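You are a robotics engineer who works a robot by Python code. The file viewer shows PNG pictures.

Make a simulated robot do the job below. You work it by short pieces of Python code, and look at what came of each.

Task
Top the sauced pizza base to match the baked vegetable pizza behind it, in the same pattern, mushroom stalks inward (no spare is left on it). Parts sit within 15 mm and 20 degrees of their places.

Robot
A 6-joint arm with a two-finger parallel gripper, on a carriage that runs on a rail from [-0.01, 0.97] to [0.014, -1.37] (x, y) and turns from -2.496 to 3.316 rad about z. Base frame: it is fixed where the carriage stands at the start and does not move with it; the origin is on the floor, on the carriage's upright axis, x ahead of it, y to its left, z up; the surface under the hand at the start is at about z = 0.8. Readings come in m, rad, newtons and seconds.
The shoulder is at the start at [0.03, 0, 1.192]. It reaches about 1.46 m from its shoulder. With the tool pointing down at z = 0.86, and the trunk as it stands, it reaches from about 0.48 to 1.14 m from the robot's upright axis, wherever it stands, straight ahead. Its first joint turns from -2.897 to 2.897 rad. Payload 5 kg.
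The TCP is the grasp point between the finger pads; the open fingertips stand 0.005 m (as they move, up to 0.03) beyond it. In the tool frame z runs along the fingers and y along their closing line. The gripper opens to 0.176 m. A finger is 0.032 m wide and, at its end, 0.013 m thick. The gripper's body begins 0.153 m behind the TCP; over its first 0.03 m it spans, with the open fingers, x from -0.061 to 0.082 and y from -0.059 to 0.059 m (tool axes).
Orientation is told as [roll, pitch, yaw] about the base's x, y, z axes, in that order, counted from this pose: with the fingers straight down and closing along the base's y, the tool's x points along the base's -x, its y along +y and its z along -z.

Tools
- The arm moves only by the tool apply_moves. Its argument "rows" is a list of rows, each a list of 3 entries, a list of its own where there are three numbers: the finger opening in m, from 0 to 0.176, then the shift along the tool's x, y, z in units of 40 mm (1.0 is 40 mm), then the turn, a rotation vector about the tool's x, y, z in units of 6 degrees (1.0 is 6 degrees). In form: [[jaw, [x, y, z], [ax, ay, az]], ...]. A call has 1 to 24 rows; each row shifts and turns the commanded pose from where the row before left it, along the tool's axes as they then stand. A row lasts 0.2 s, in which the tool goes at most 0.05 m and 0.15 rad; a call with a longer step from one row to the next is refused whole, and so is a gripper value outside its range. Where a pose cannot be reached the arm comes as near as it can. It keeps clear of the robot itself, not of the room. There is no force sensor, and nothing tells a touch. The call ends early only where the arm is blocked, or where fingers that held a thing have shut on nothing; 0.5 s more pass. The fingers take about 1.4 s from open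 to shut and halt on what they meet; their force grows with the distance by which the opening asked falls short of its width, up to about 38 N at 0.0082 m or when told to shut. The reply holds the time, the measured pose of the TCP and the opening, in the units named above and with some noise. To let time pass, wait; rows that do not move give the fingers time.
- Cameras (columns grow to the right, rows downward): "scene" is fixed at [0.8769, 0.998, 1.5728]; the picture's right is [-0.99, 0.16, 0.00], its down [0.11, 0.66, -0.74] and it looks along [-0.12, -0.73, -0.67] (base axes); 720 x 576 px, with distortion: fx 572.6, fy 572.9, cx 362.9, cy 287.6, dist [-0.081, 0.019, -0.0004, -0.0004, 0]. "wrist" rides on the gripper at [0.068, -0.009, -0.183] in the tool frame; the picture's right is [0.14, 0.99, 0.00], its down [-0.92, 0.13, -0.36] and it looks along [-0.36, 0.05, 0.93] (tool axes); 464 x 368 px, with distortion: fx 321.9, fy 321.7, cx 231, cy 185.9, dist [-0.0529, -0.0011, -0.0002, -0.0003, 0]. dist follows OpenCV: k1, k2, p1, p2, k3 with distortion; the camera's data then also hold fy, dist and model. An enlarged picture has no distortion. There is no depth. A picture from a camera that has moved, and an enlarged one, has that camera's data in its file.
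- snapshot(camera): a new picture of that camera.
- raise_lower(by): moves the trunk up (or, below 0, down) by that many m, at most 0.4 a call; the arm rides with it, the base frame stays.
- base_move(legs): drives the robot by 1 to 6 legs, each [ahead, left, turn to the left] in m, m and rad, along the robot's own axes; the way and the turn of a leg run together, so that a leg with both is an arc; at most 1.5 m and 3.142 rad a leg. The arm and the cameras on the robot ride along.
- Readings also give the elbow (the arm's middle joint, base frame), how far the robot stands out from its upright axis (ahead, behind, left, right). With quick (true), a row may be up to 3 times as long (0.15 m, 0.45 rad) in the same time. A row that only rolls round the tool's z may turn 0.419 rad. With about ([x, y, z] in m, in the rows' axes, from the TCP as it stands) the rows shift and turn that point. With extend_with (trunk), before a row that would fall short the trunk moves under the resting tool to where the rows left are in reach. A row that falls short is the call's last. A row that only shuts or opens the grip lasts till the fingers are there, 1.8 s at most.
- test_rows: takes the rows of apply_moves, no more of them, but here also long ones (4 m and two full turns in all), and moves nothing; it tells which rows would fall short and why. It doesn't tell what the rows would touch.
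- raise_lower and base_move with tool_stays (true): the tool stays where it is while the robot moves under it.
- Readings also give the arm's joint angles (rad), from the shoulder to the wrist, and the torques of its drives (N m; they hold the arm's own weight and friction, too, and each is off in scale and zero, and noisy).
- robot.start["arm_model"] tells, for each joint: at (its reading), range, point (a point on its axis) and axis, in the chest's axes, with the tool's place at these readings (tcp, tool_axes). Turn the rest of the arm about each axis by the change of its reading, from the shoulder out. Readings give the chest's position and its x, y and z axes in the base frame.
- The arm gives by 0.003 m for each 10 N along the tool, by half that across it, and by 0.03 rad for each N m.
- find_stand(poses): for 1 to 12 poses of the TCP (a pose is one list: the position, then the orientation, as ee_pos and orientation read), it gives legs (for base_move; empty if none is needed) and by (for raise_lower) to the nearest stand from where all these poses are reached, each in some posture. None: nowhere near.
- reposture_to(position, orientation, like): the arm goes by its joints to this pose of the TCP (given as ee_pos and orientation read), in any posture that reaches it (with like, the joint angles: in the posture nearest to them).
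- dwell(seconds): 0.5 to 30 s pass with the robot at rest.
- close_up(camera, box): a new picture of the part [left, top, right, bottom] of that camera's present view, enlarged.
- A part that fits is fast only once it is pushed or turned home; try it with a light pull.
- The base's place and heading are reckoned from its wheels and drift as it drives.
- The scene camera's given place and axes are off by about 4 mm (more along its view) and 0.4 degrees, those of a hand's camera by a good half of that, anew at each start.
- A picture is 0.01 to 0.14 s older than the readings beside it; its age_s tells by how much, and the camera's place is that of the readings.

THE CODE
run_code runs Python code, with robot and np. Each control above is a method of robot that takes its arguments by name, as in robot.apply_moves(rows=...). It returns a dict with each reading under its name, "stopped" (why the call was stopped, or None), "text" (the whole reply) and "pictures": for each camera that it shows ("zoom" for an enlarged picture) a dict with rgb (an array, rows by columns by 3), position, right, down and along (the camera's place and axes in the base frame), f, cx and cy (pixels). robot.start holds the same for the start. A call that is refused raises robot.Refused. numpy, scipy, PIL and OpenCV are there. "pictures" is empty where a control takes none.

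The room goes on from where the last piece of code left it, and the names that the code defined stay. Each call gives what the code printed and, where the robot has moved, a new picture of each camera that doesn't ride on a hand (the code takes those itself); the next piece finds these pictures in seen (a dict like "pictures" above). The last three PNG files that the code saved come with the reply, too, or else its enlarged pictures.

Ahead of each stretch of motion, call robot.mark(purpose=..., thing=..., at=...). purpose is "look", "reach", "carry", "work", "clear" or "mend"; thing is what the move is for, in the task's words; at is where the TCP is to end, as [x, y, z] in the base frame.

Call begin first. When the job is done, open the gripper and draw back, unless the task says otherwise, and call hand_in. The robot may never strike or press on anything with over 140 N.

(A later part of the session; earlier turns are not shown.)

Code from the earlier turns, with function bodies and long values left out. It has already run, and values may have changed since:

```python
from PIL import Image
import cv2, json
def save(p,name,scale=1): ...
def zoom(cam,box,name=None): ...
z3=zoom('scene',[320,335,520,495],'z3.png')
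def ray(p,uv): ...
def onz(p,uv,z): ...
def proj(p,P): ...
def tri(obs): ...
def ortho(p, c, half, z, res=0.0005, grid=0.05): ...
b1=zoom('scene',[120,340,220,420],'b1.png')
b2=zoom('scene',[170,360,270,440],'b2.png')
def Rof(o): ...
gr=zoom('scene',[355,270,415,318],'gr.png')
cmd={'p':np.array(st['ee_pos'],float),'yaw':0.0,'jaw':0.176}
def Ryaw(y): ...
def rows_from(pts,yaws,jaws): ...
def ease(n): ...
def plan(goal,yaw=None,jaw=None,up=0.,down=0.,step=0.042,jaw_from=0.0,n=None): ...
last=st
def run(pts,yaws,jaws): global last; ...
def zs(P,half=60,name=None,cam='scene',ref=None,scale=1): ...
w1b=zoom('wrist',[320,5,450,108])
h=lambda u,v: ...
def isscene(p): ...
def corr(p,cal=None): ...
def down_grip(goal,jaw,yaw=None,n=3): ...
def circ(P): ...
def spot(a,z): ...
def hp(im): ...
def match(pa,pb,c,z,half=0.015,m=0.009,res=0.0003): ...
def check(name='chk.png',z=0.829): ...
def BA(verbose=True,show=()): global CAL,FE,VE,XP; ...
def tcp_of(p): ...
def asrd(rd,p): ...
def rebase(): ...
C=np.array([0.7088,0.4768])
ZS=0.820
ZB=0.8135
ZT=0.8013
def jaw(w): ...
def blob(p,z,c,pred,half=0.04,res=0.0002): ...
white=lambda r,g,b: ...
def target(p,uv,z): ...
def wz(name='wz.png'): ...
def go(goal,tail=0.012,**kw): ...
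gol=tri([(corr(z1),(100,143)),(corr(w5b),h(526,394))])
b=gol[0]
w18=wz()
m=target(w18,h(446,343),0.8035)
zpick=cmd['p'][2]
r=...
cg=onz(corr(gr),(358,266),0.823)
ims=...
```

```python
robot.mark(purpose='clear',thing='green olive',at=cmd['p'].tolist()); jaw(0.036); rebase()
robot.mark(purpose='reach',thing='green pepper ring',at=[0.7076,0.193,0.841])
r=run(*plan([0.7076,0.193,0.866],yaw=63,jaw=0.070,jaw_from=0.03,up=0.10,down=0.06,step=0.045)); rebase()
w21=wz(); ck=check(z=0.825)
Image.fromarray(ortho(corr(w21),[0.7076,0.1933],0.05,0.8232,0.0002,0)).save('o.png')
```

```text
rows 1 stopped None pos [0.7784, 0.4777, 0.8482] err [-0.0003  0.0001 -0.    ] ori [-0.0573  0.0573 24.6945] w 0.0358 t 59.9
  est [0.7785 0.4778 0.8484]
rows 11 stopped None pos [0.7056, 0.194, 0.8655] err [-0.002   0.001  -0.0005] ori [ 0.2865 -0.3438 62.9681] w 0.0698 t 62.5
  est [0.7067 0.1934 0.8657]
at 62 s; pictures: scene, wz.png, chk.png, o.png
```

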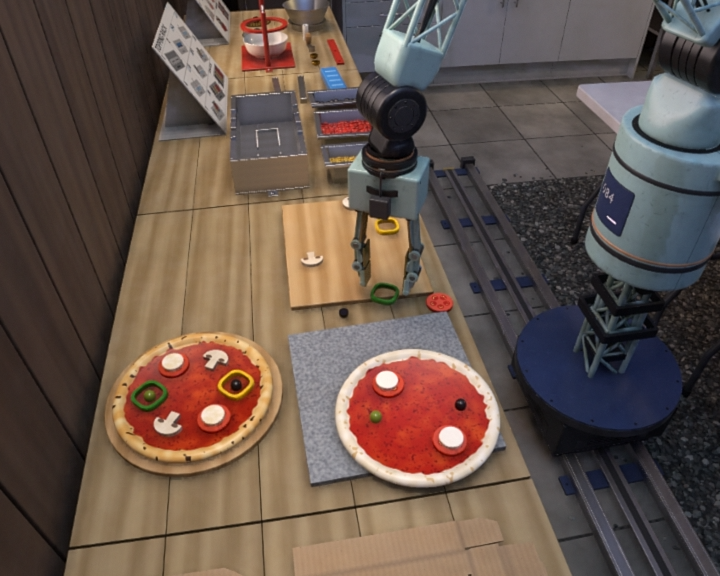

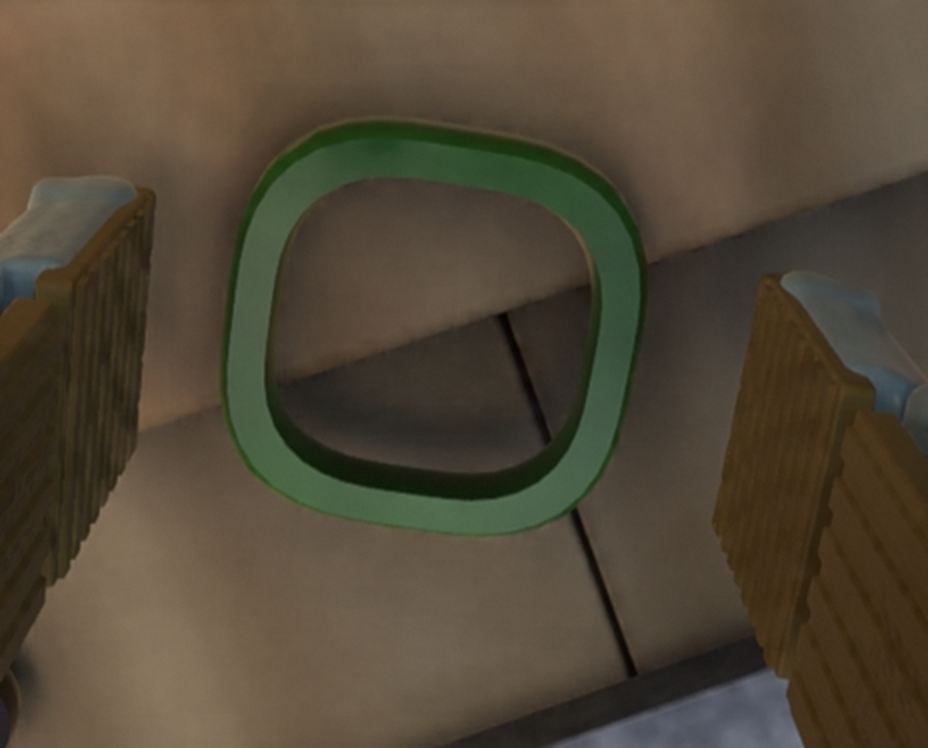

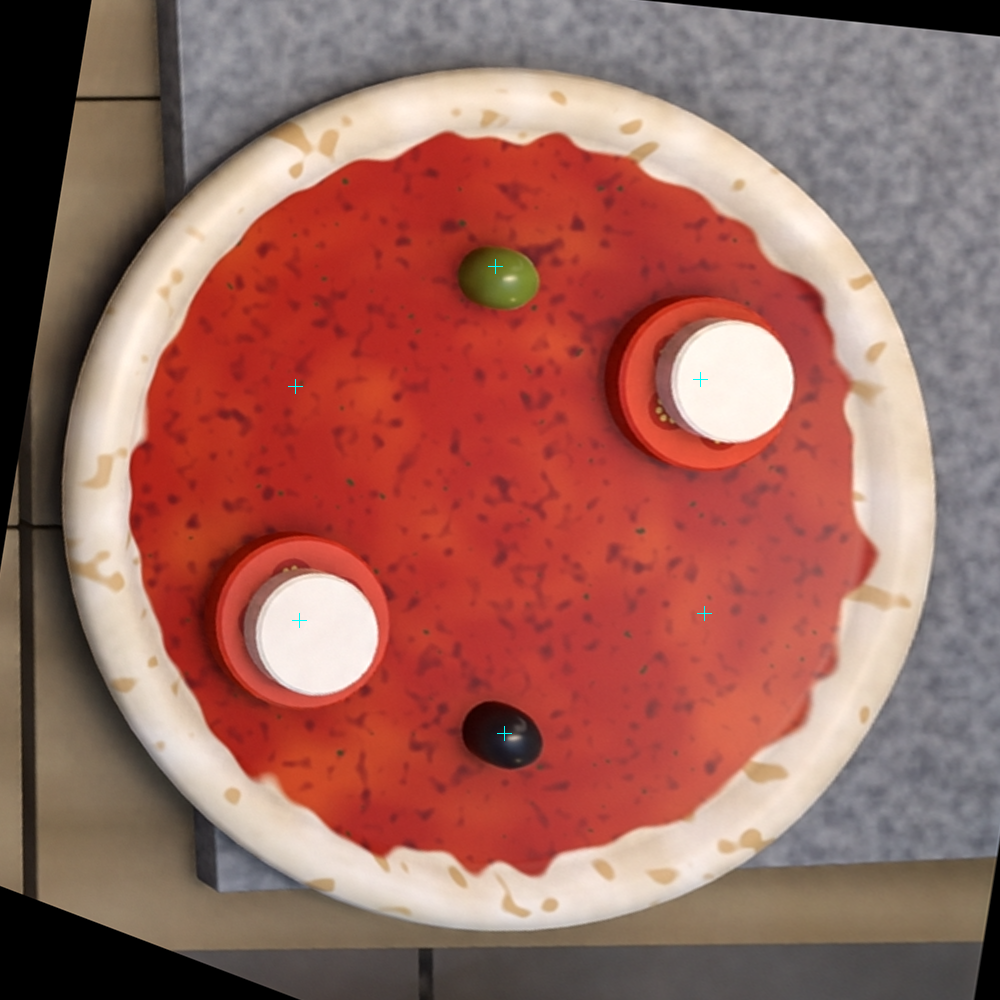

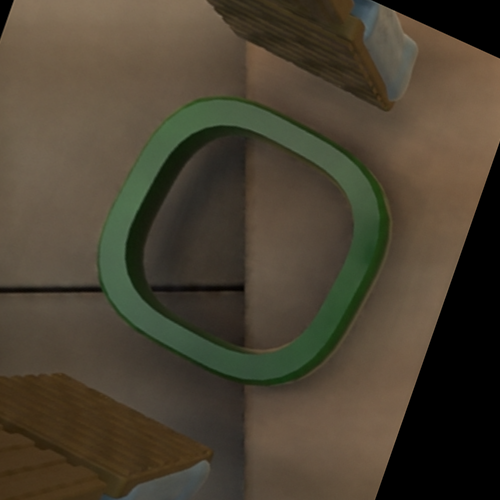

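```python
m=target(w21,proj(corr(w21),[0.7096,0.1953,0.8232]),0.8232)
r=down_grip([m[0]+0.0003,m[1]-0.0003,0.8410],0.0495); rebase(); zpick=cmd['p'][2]
w22=wz(); s22=zs(cmd['p']-[0,0,.01],60,'s.png')
```

```text
seen [0.7096 0.1953 0.8232] rel [ 0.0025  0.0022 -0.0424]
rows 4 stopped None pos [0.7107, 0.1953, 0.8412] err [0.0012 0.     0.0002] ori [-0.0573 -0.0573 62.9108] w 0.0574 t 64.2
  est [0.7105 0.195  0.8415]
at 64 s; pictures: scene, wz.png, s.png
```

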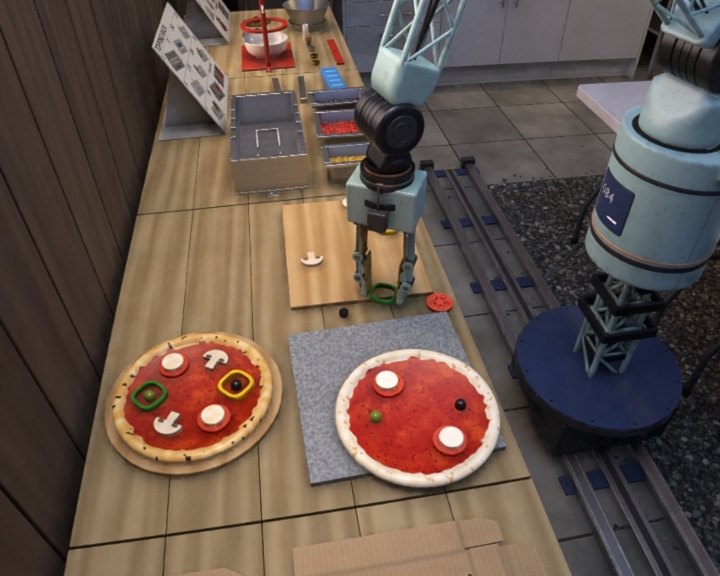

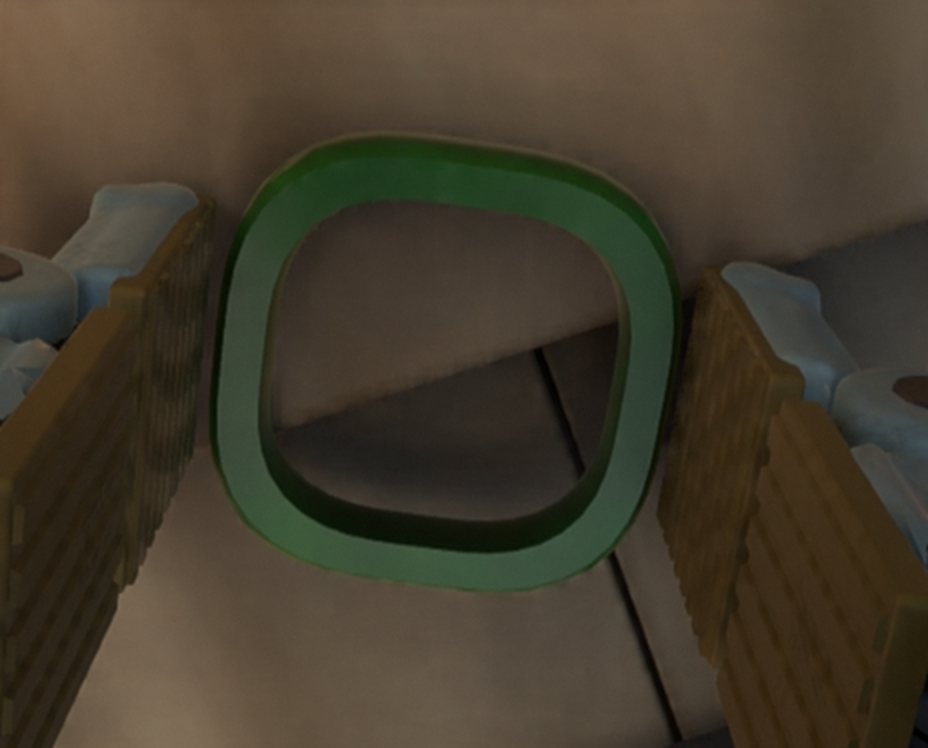

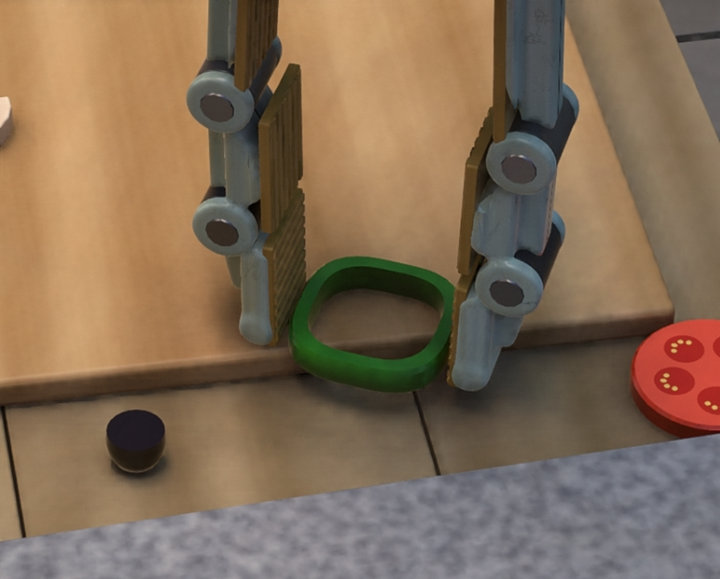

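```python
gr2=zoom('scene',[355,270,415,318])
Image.fromarray(np.hstack([ortho(corr(gr),cg,0.045,0.823,0.0002,0),ortho(corr(gr2),cg,0.045,0.823,0.0002,0)])).save('o.png')
w23=zoom('wrist',[170,120,280,207]); save(w23,'wz.png',2)
print(last['text'])
```

```text
clock: 64.2
ee_pos: [0.7107, 0.1953, 0.8412]
orientation: [-0.001, -0.001, 1.098]
width: 0.0574
joint angles: [-0.279, 0.822, 0.0, 1.976, 0.002, 0.344, -0.82]
joint torques: [-1.3, -79.6, -2.07, -12.6, -0.71, 0.13, -0.39]
elbow: [0.5167, 0.139, 1.5977]
joints allow a turn about the tool's z of: [3.84, -2.094]
trunk travel left (down, up): [-0.159, 0.191]
robot x, y, heading: [0.0012, 0.0045, -0.004]
stands out: [0.781, 0.247, 1.202, 1.601]
chest position: [0.0006, 0.0009, 1.192]
chest axes: [[1.0, 0.0, 0.0001], [0.0, 1.0, 0.0], [-0.0001, 0.0, 1.0]]
at 64 s; pictures: o.png, wz.png
```

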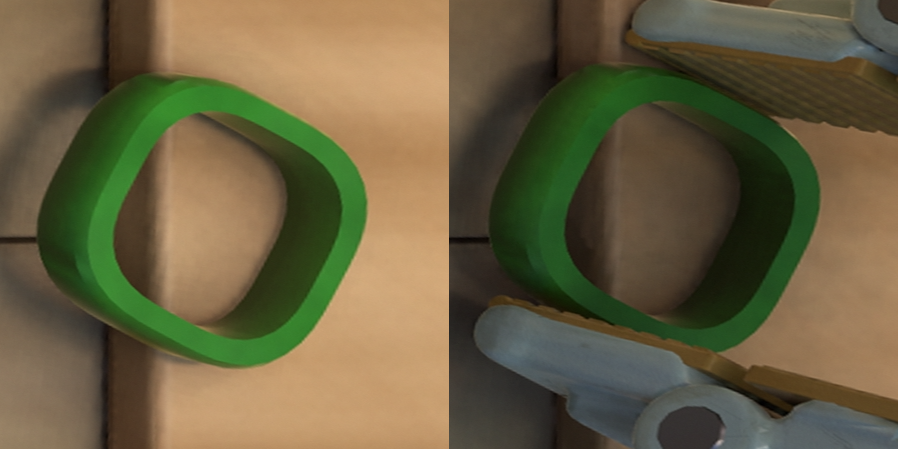

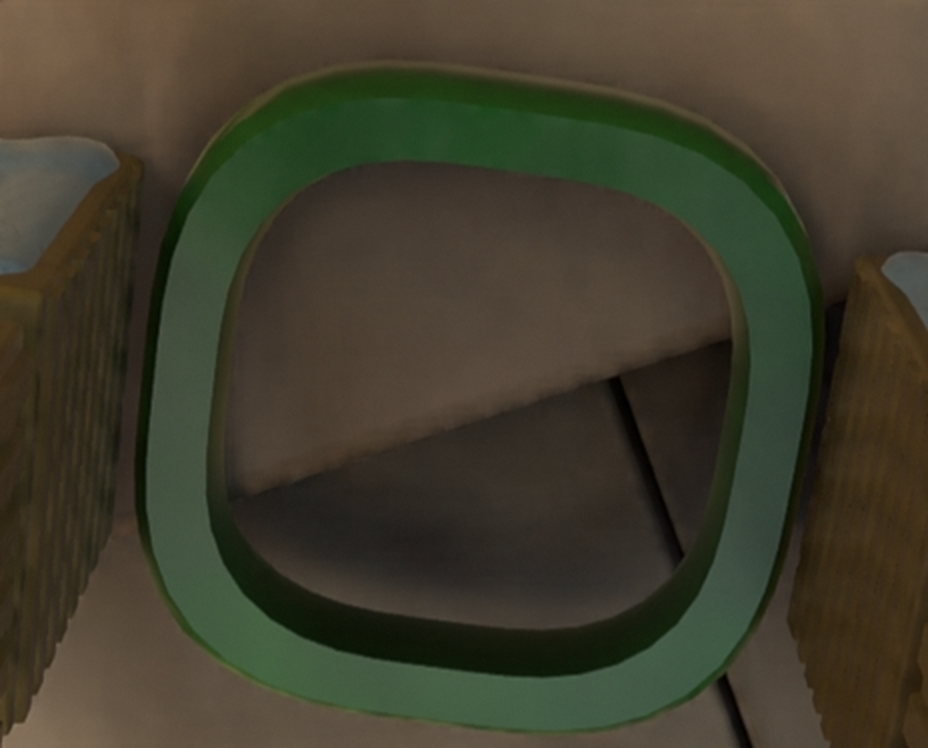

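```python
g=spot(0,zpick+ZS-ZB+0.0008)+[-0.002,0,0]
robot.mark(purpose='carry',thing='green pepper ring',at=g.tolist())
r=go(g,tail=0.02,yaw=46,jaw=0.0535,up=0.10,down=0.07); print(g)
w24=wz(); s24=zs(cmd['p']-[0,0,.01],60,'s.png')
```

```text
rows 13 stopped None pos [0.7793, 0.4805, 0.8501] err [0.0025 0.0025 0.0013] ori [ 0.     -0.0573 46.1231] w 0.0574 t 67.3
  est [0.7785 0.4799 0.8495]
[0.7768 0.478  0.8488]
at 67 s; pictures: scene, wz.png, s.png
```

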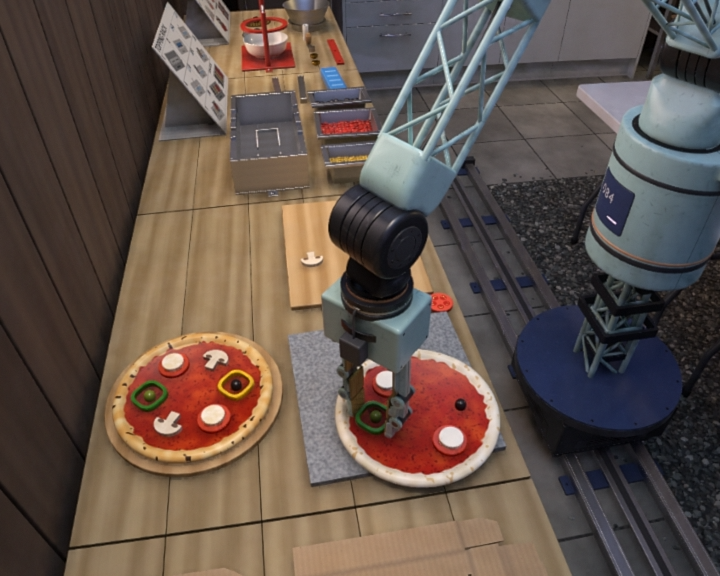

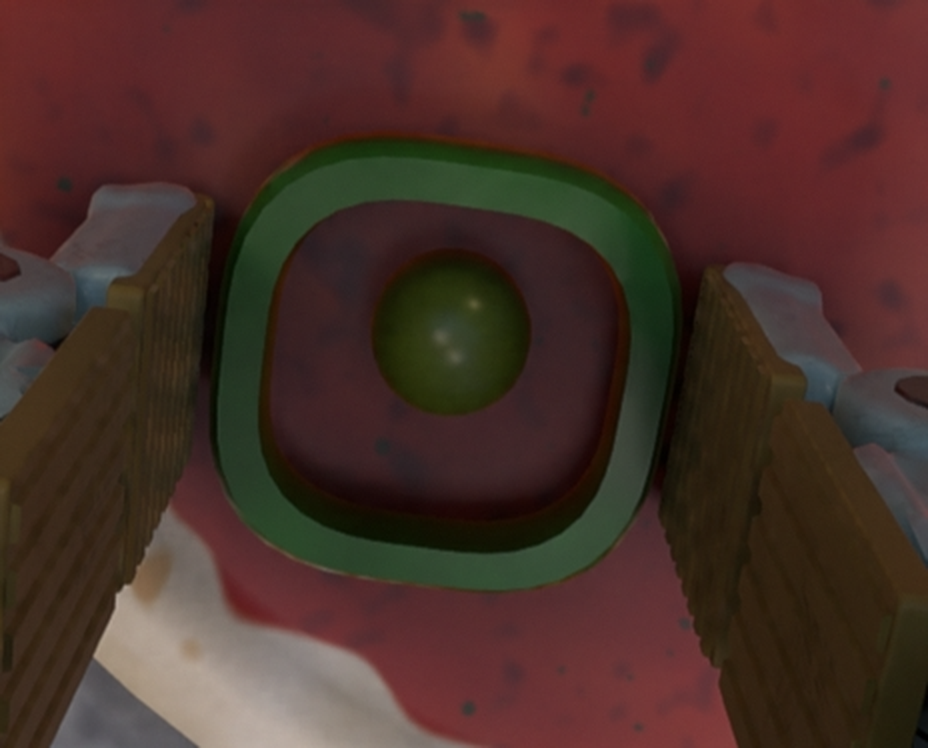

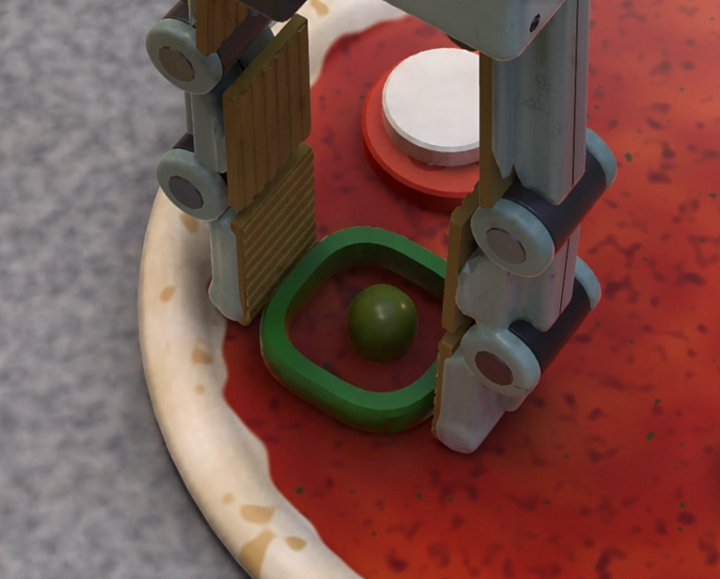

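```python
robot.mark(purpose='clear',thing='green pepper ring',at=cmd['p'].tolist()); jaw(0.064); rebase()
y=XP['yellow']
robot.mark(purpose='reach',thing='yellow pepper ring',at=[y[0],y[1],0.841])
r=run(*plan([y[0],y[1],0.864],yaw=0,jaw=0.073,jaw_from=0.003,up=0.12,down=0.06,step=0.047)); rebase()
w25=wz(); ck=check(z=0.830)
Image.fromarray(ortho(corr(w25),y,0.05,0.8235,0.0002,0)).save('o.png')
```

```text
rows 1 stopped None pos [0.7786, 0.4806, 0.8491] err [ 0.0001  0.0007 -0.0004] ori [ 0.     -0.0573 46.1231] w 0.0635 t 68.1
  est [0.7789 0.4799 0.8492]
rows 17 stopped None pos [0.6612, -0.024, 0.8641] err [-0.0006 -0.0021  0.0001] ori [ 0.      0.1719 -0.1719] w 0.0722 t 71.9
  est [ 0.6611 -0.0232  0.8636]
at 72 s; pictures: scene, wz.png, chk.png, o.png
```

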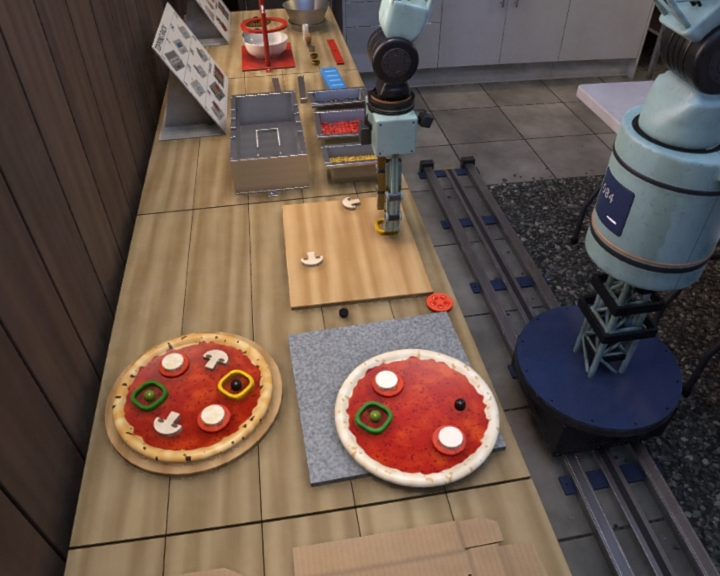

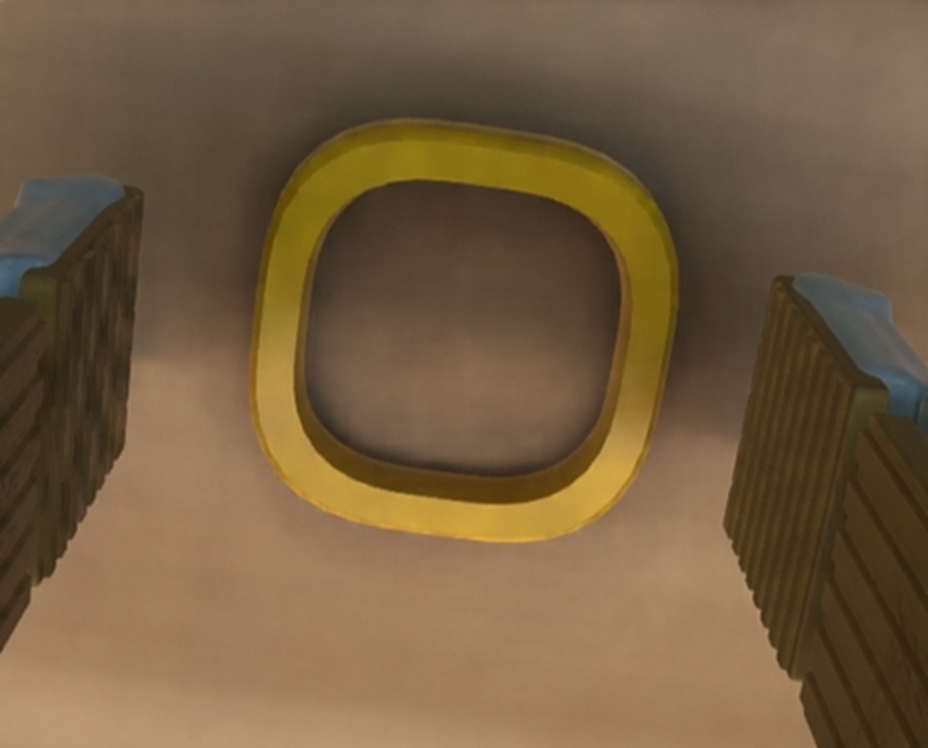

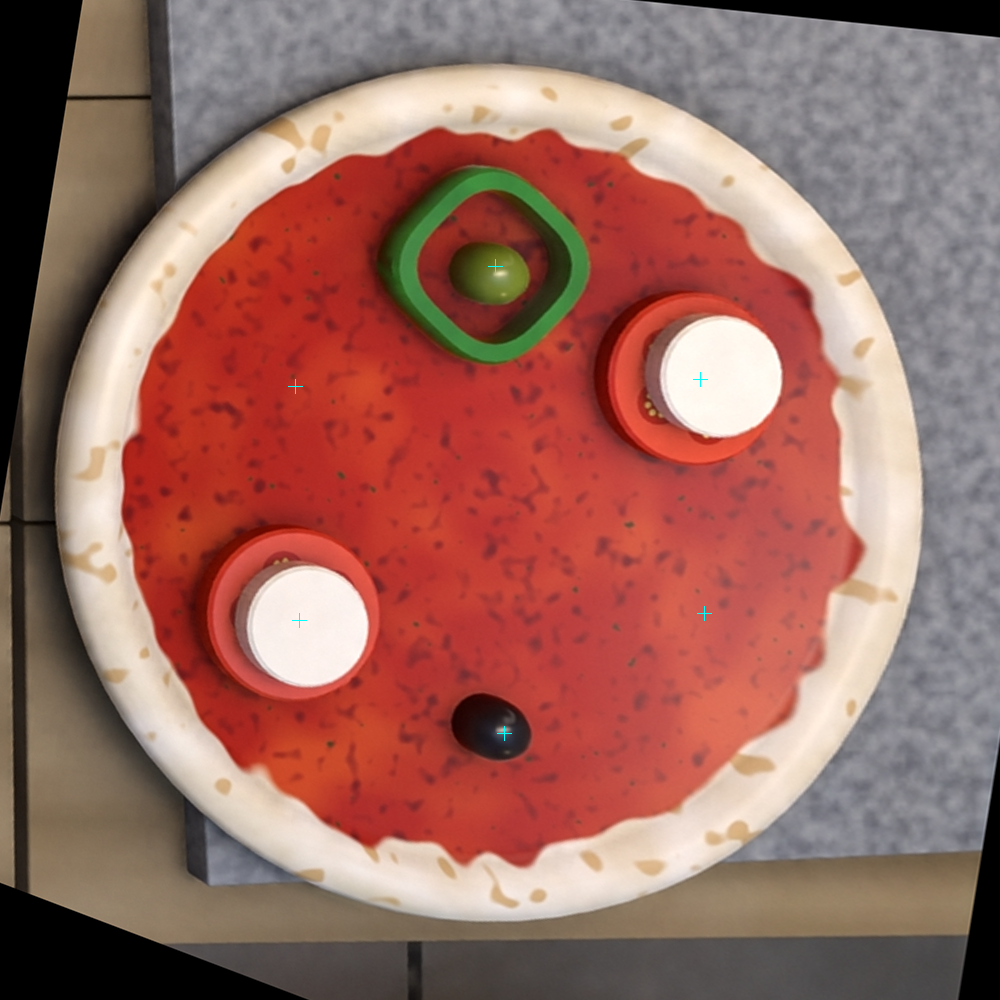

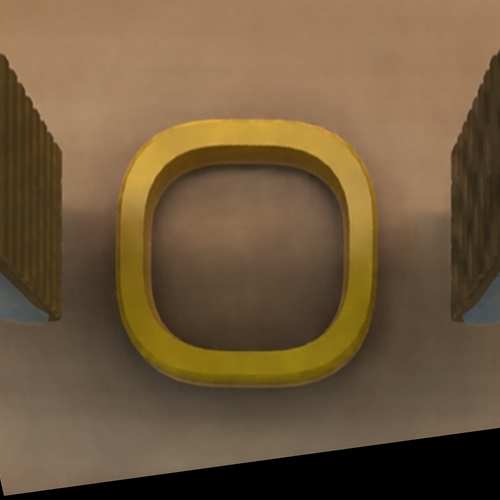

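```python
def baseshift(p):
    out=[match(z3,p,c,ZS,half=0.012,m=0.006) for c in [(0.709,0.477),(0.745,0.54),(0.675,0.415)]]
    print([(round(float(s),2),d) for s,_,d in out]); return out[0][2]
C0=C.copy(); C=C0+baseshift(ck)
m=target(w25,proj(corr(w25),y+[0.0005,0.0006,0]),y[2])
r=down_grip([m[0],m[1],0.8428],0.0535); rebase(); zpick=cmd['p'][2]
w26=wz('wz0.png')
if r['stopped'] is None and r['width']>0.0555:
    g=spot(180,zpick+ZS-ZB+0.0003)+[0.002,-0.001,0]
    robot.mark(purpose='carry',thing='yellow pepper ring',at=g.tolist())
    r=go(g,tail=0.02,yaw=46,up=0.10,down=0.08); print(g)
    w27=wz(); s27=zs(cmd['p']-[0,0,.01],60,'s.png')
```

```text
[(0.98, array([ 0.0009, -0.0004])), (0.96, array([ 0.001 , -0.0005])), (0.95, array([ 0.0007, -0.0004]))]
seen [ 0.6623 -0.0213  0.8235] rel [ 0.0019  0.0022 -0.0393]
rows 4 stopped None pos [0.6605, -0.0204, 0.842] err [-0.0025  0.0006 -0.0008] ori [-0.0573  0.1719 -0.0573] w 0.0573 t 73.9
  est [ 0.662  -0.0207  0.8423]
rows 18 stopped None pos [0.6415, 0.474, 0.8493] err [-0.0002 -0.0001  0.0002] ori [-0.1719  0.     45.9512] w 0.0573 t 78.4
  est [0.6417 0.4742 0.8491]
[0.6417 0.4741 0.8491]
at 78 s; pictures: scene, wz0.png, wz.png, s.png
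```

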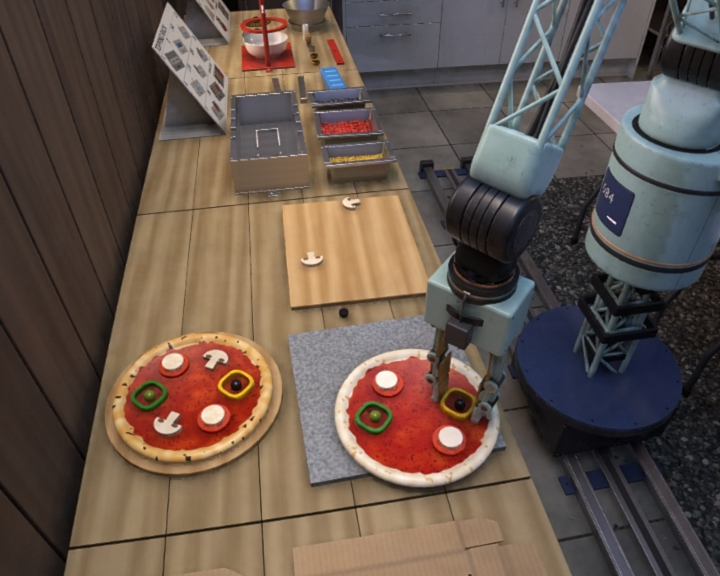

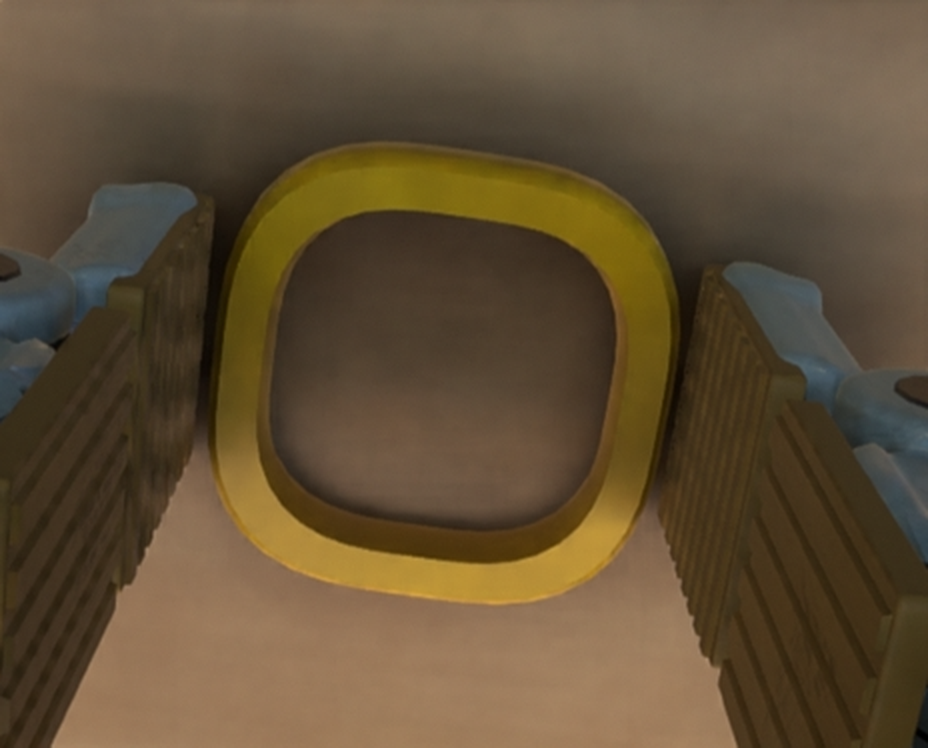

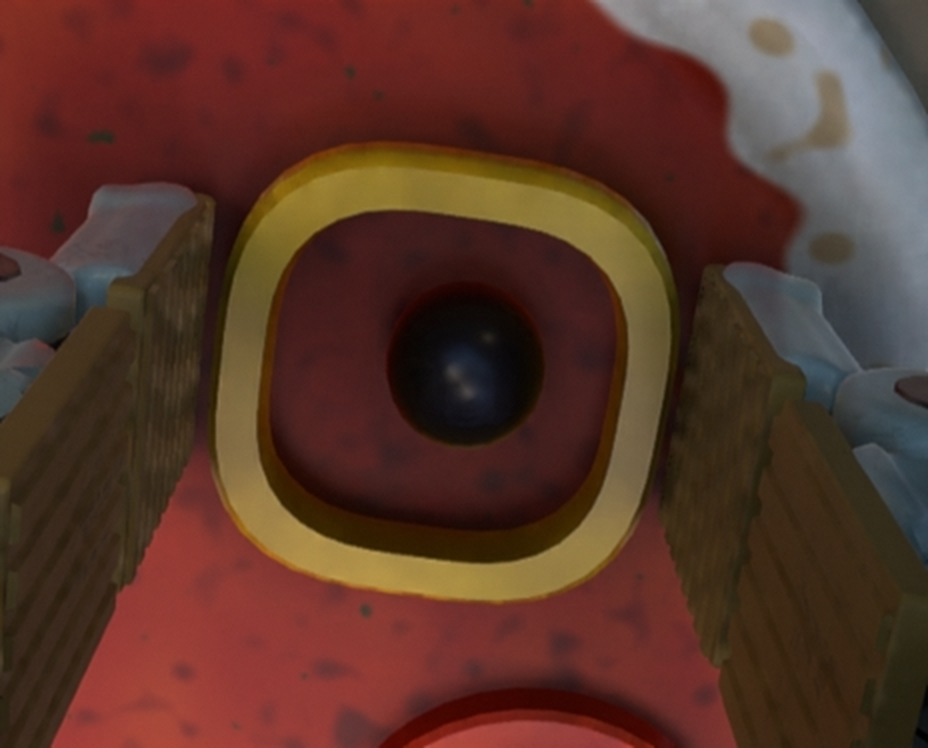

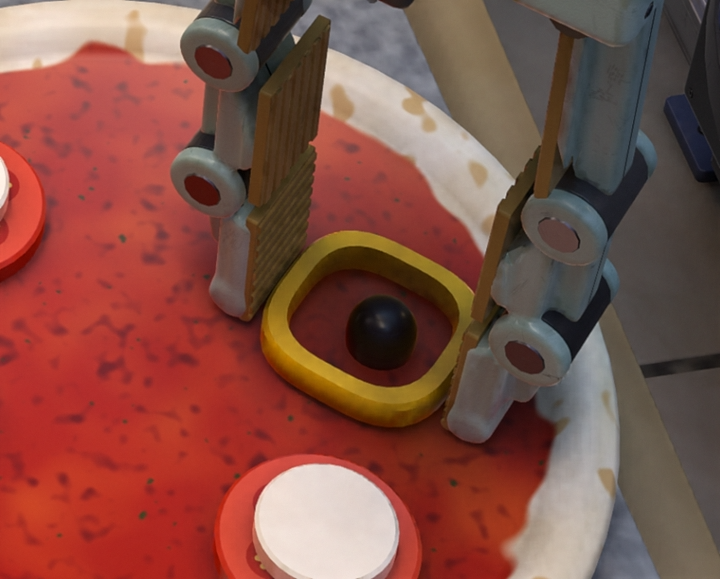

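```python
robot.mark(purpose='clear',thing='yellow pepper ring',at=cmd['p'].tolist()); jaw(0.063); rebase()
mb=(XP['mushB eye1']+XP['mushB eye2'])/2+[-0.0008,-0.0002,0]
robot.mark(purpose='reach',thing='mushroom slice',at=[mb[0],mb[1],0.842])
r=run(*plan([mb[0],mb[1],0.864],yaw=103,up=0.13,down=0.06,step=0.047)); rebase()
w28=wz(); ck=check(z=0.830); baseshift(ck)
Image.fromarray(ortho(corr(w28),mb,0.04,0.8233,0.0001,0)).save('o.png')
```

```text
rows 1 stopped None pos [0.6415, 0.4741, 0.8494] err [-0.0002 -0.0001  0.0003] ori [-0.1719  0.     45.9512] w 0.0623 t 79.2
  est [0.6417 0.4742 0.8491]
rows 20 stopped None pos [0.7266, -0.1278, 0.863] err [-0.0005 -0.002  -0.001 ] ori [ -0.0573   0.0573 102.9032] w 0.0623 t 83.6
  est [ 0.7269 -0.1269  0.8633]
[(0.98, array([ 0.0009, -0.0004])), (0.96, array([ 0.001 , -0.0005])), (0.95, array([ 0.0007, -0.0004]))]
at 84 s; pictures: scene, wz.png, chk.png, o.png
```

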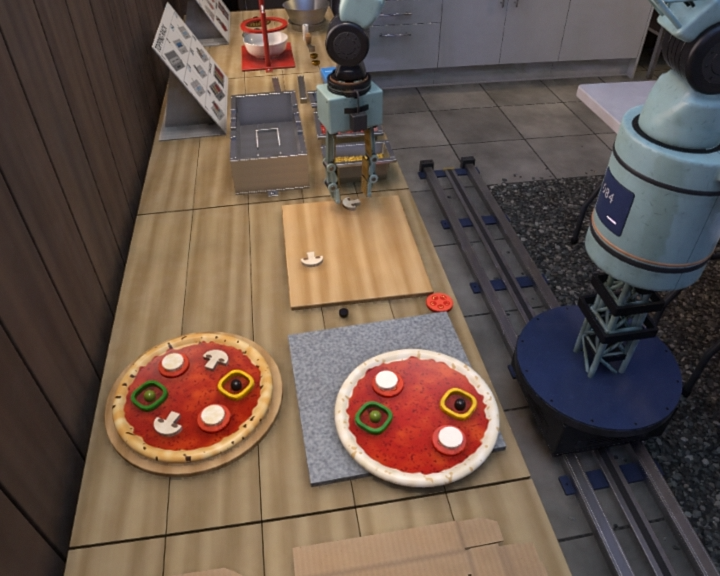

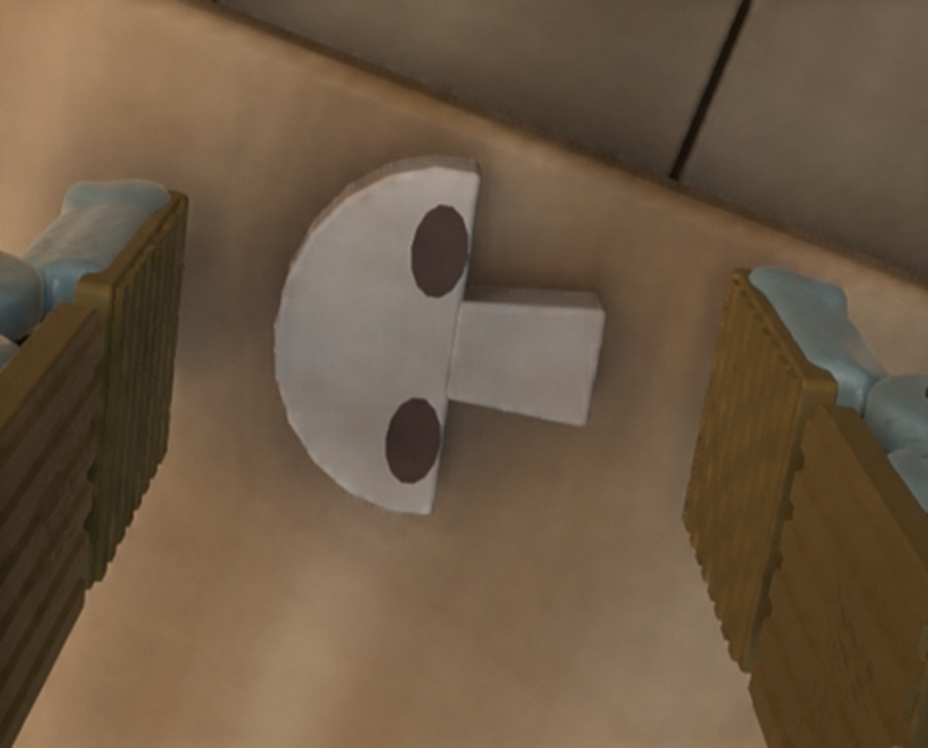

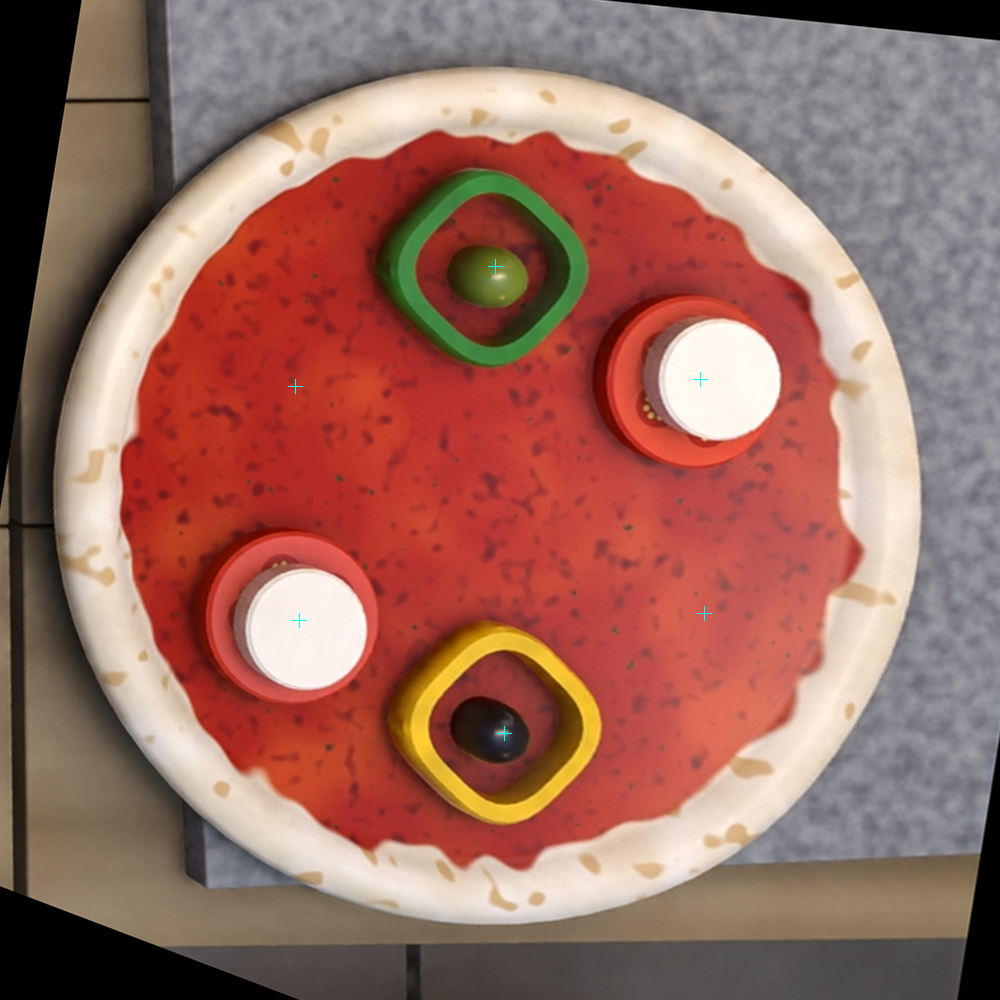

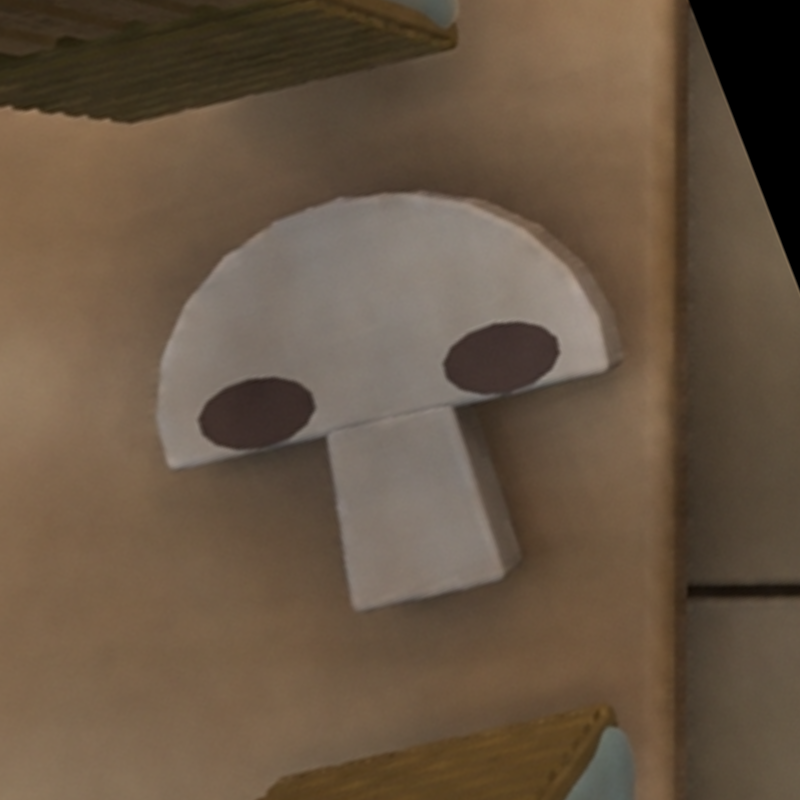

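```python
m=target(w28,proj(corr(w28),np.r_[mb[:2]+[0.0004,0.0015],0.8233]),0.8233)
r=down_grip([m[0],m[1],0.8422],0.0372); rebase(); zpick=cmd['p'][2]
w29=wz(); s29=zs(cmd['p']-[0,0,.01],60,'s.png')
def intool(p,uv,zt):
    P,o=tcp_of(p); R=Rof(o); q=corr(p); c=R.T@(q['position']-P); d=ray(q,uv)@R
    return np.squeeze(c+d*((zt-c[2])/d[:,2])[:,None])
```

```text
seen [ 0.7275 -0.1243  0.8233] rel [ 0.0005  0.0025 -0.0397]
rows 4 stopped None pos [0.7269, -0.1223, 0.8421] err [-0.0005  0.002  -0.0001] ori [ -0.0573   0.1719 102.9032] w 0.0408 t 85.7
  est [ 0.7274 -0.1231  0.842 ]
at 86 s; pictures: scene, wz.png, s.png
```

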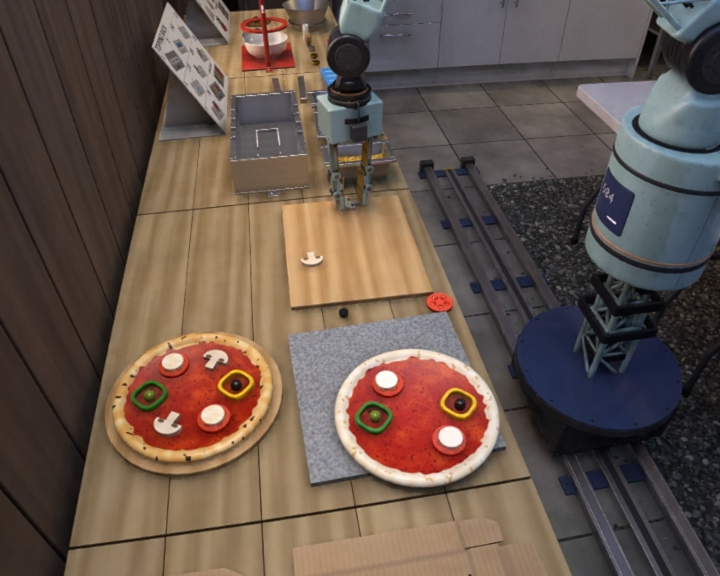

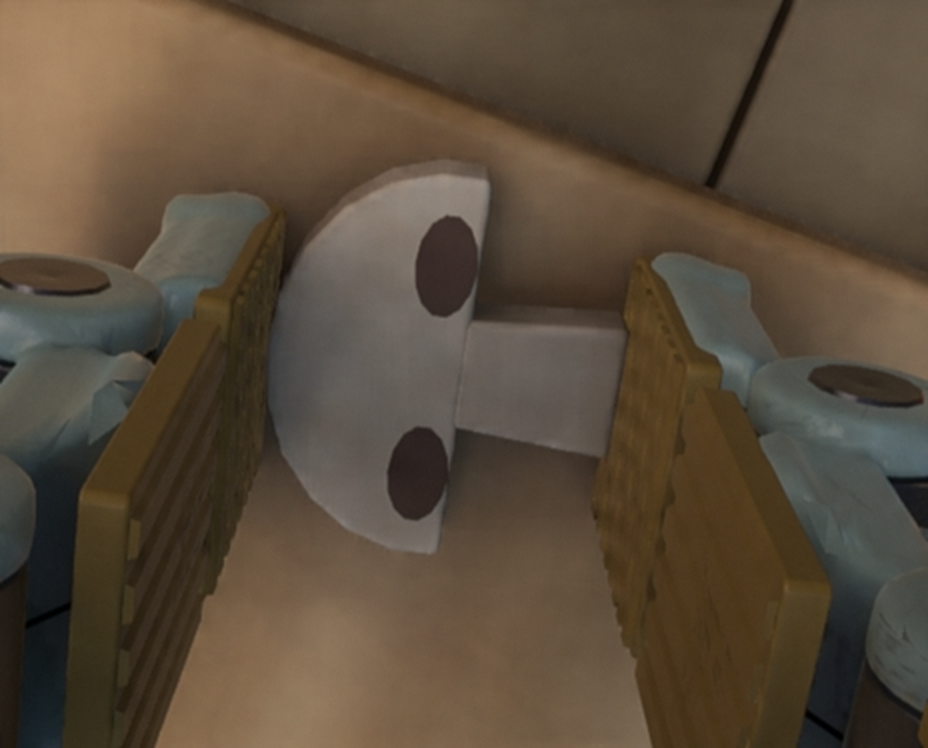

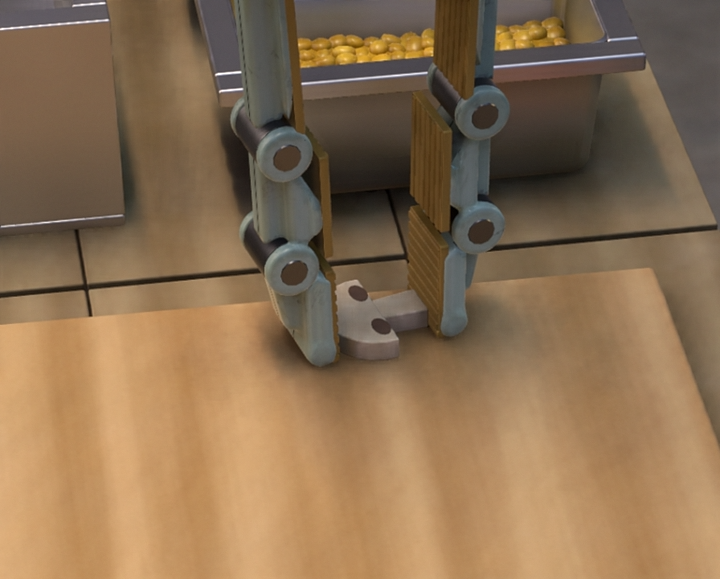

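```python
e=intool(w29,[h(446,266),h(417,473)],0.0187); print(e,e.mean(0))
g=spot(240,zpick+ZS-ZB+0.0004)-Ryaw(np.radians(-29))@[e.mean(0)[0],0,0]
pl=plan(g+[0,0,0.015],yaw=-29,up=0.10,down=0.08,step=0.047); print(len(pl[0]),np.abs(np.diff(pl[1])).max())
assert len(pl[0])<=22
robot.mark(purpose='carry',thing='mushroom slice',at=g.tolist())
r=go(g,tail=0.015,yaw=-29,up=0.10,down=0.08); print(g)
w30=wz(); s30=zs(cmd['p']-[0,0,.01],60,'s.png')
```

```text
[[ 0.0135 -0.0015  0.0187]
 [-0.0116 -0.0015  0.0187]] [ 0.001  -0.0015  0.0187]
22 0.14401705290457012
rows 24 stopped None pos [0.6771, 0.4137, 0.8491] err [ 0.0005 -0.001   0.0002] ori [  0.2292   0.0573 -28.9344] w 0.0408 t 91.0
  est [0.6773 0.4137 0.8492]
[0.6766 0.4147 0.8489]
at 91 s; pictures: scene, wz.png, s.png
```

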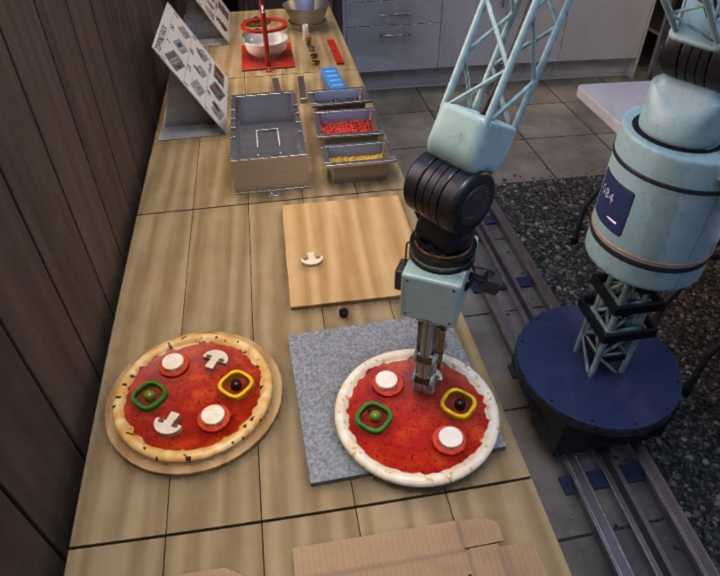

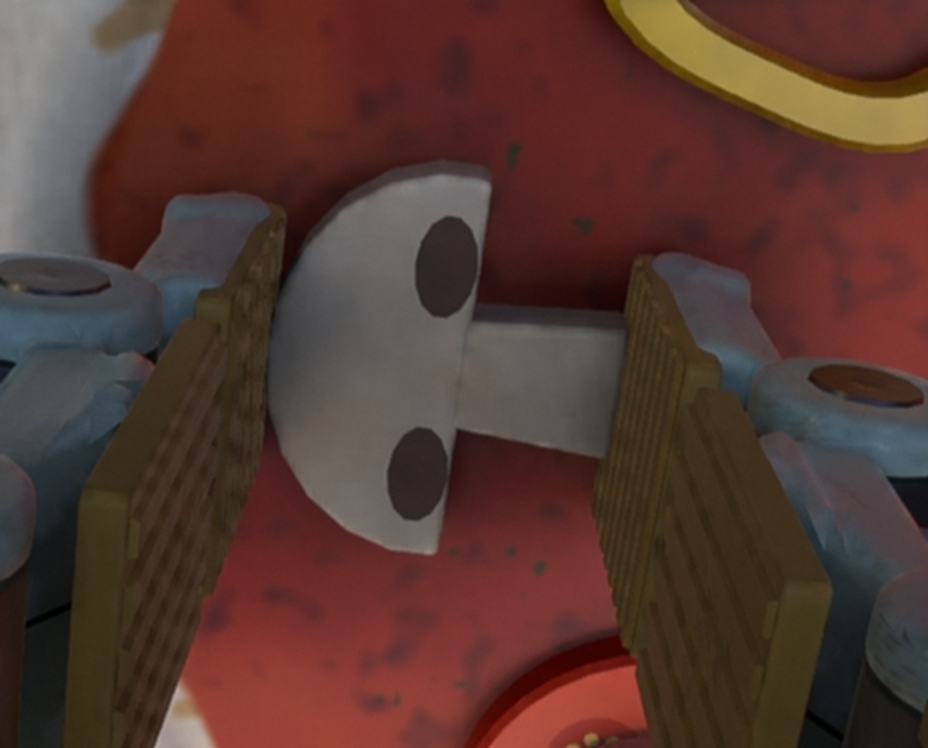

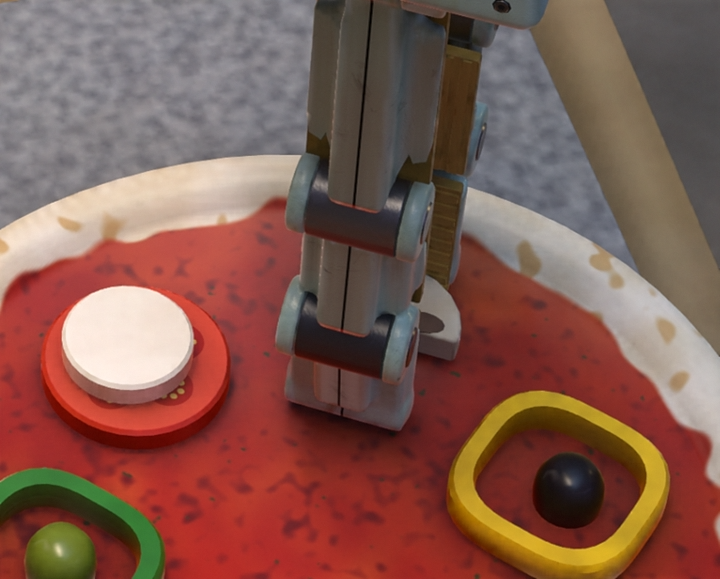

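```python
robot.mark(purpose='clear',thing='mushroom slice',at=cmd['p'].tolist()); jaw(0.049); rebase()
ma=(XP['mushA eye1']+XP['mushA eye2'])/2+[0,-0.0013,0]
robot.mark(purpose='reach',thing='second mushroom slice',at=[ma[0],ma[1],0.842])
r=run(*plan([ma[0],ma[1],0.864],yaw=3,jaw=0.060,jaw_from=0.02,up=0.12,down=0.06,step=0.047)); rebase()
w31=wz(); ck=check(z=0.830); baseshift(ck)
Image.fromarray(ortho(corr(w31),ma,0.04,0.8230,0.0001,0)).save('o.png')
```

```text
rows 1 stopped None pos [0.6774, 0.4133, 0.8491] err [ 0.0001 -0.0004 -0.0001] ori [  0.2292   0.0573 -28.9344] w 0.0492 t 91.5
  est [0.6777 0.4132 0.8493]
rows 13 stopped None pos [0.8349, 0.068, 0.8651] err [-0.0023  0.0019  0.0011] ori [ 0.1146 -0.1146  2.9794] w 0.0602 t 94.6
  est [0.8361 0.067  0.8647]
[(0.98, array([ 0.0009, -0.0004])), (0.96, array([ 0.001 , -0.0005])), (0.2, array([ 0.0002, -0.006 ]))]
at 95 s; pictures: scene, wz.png, chk.png, o.png
```

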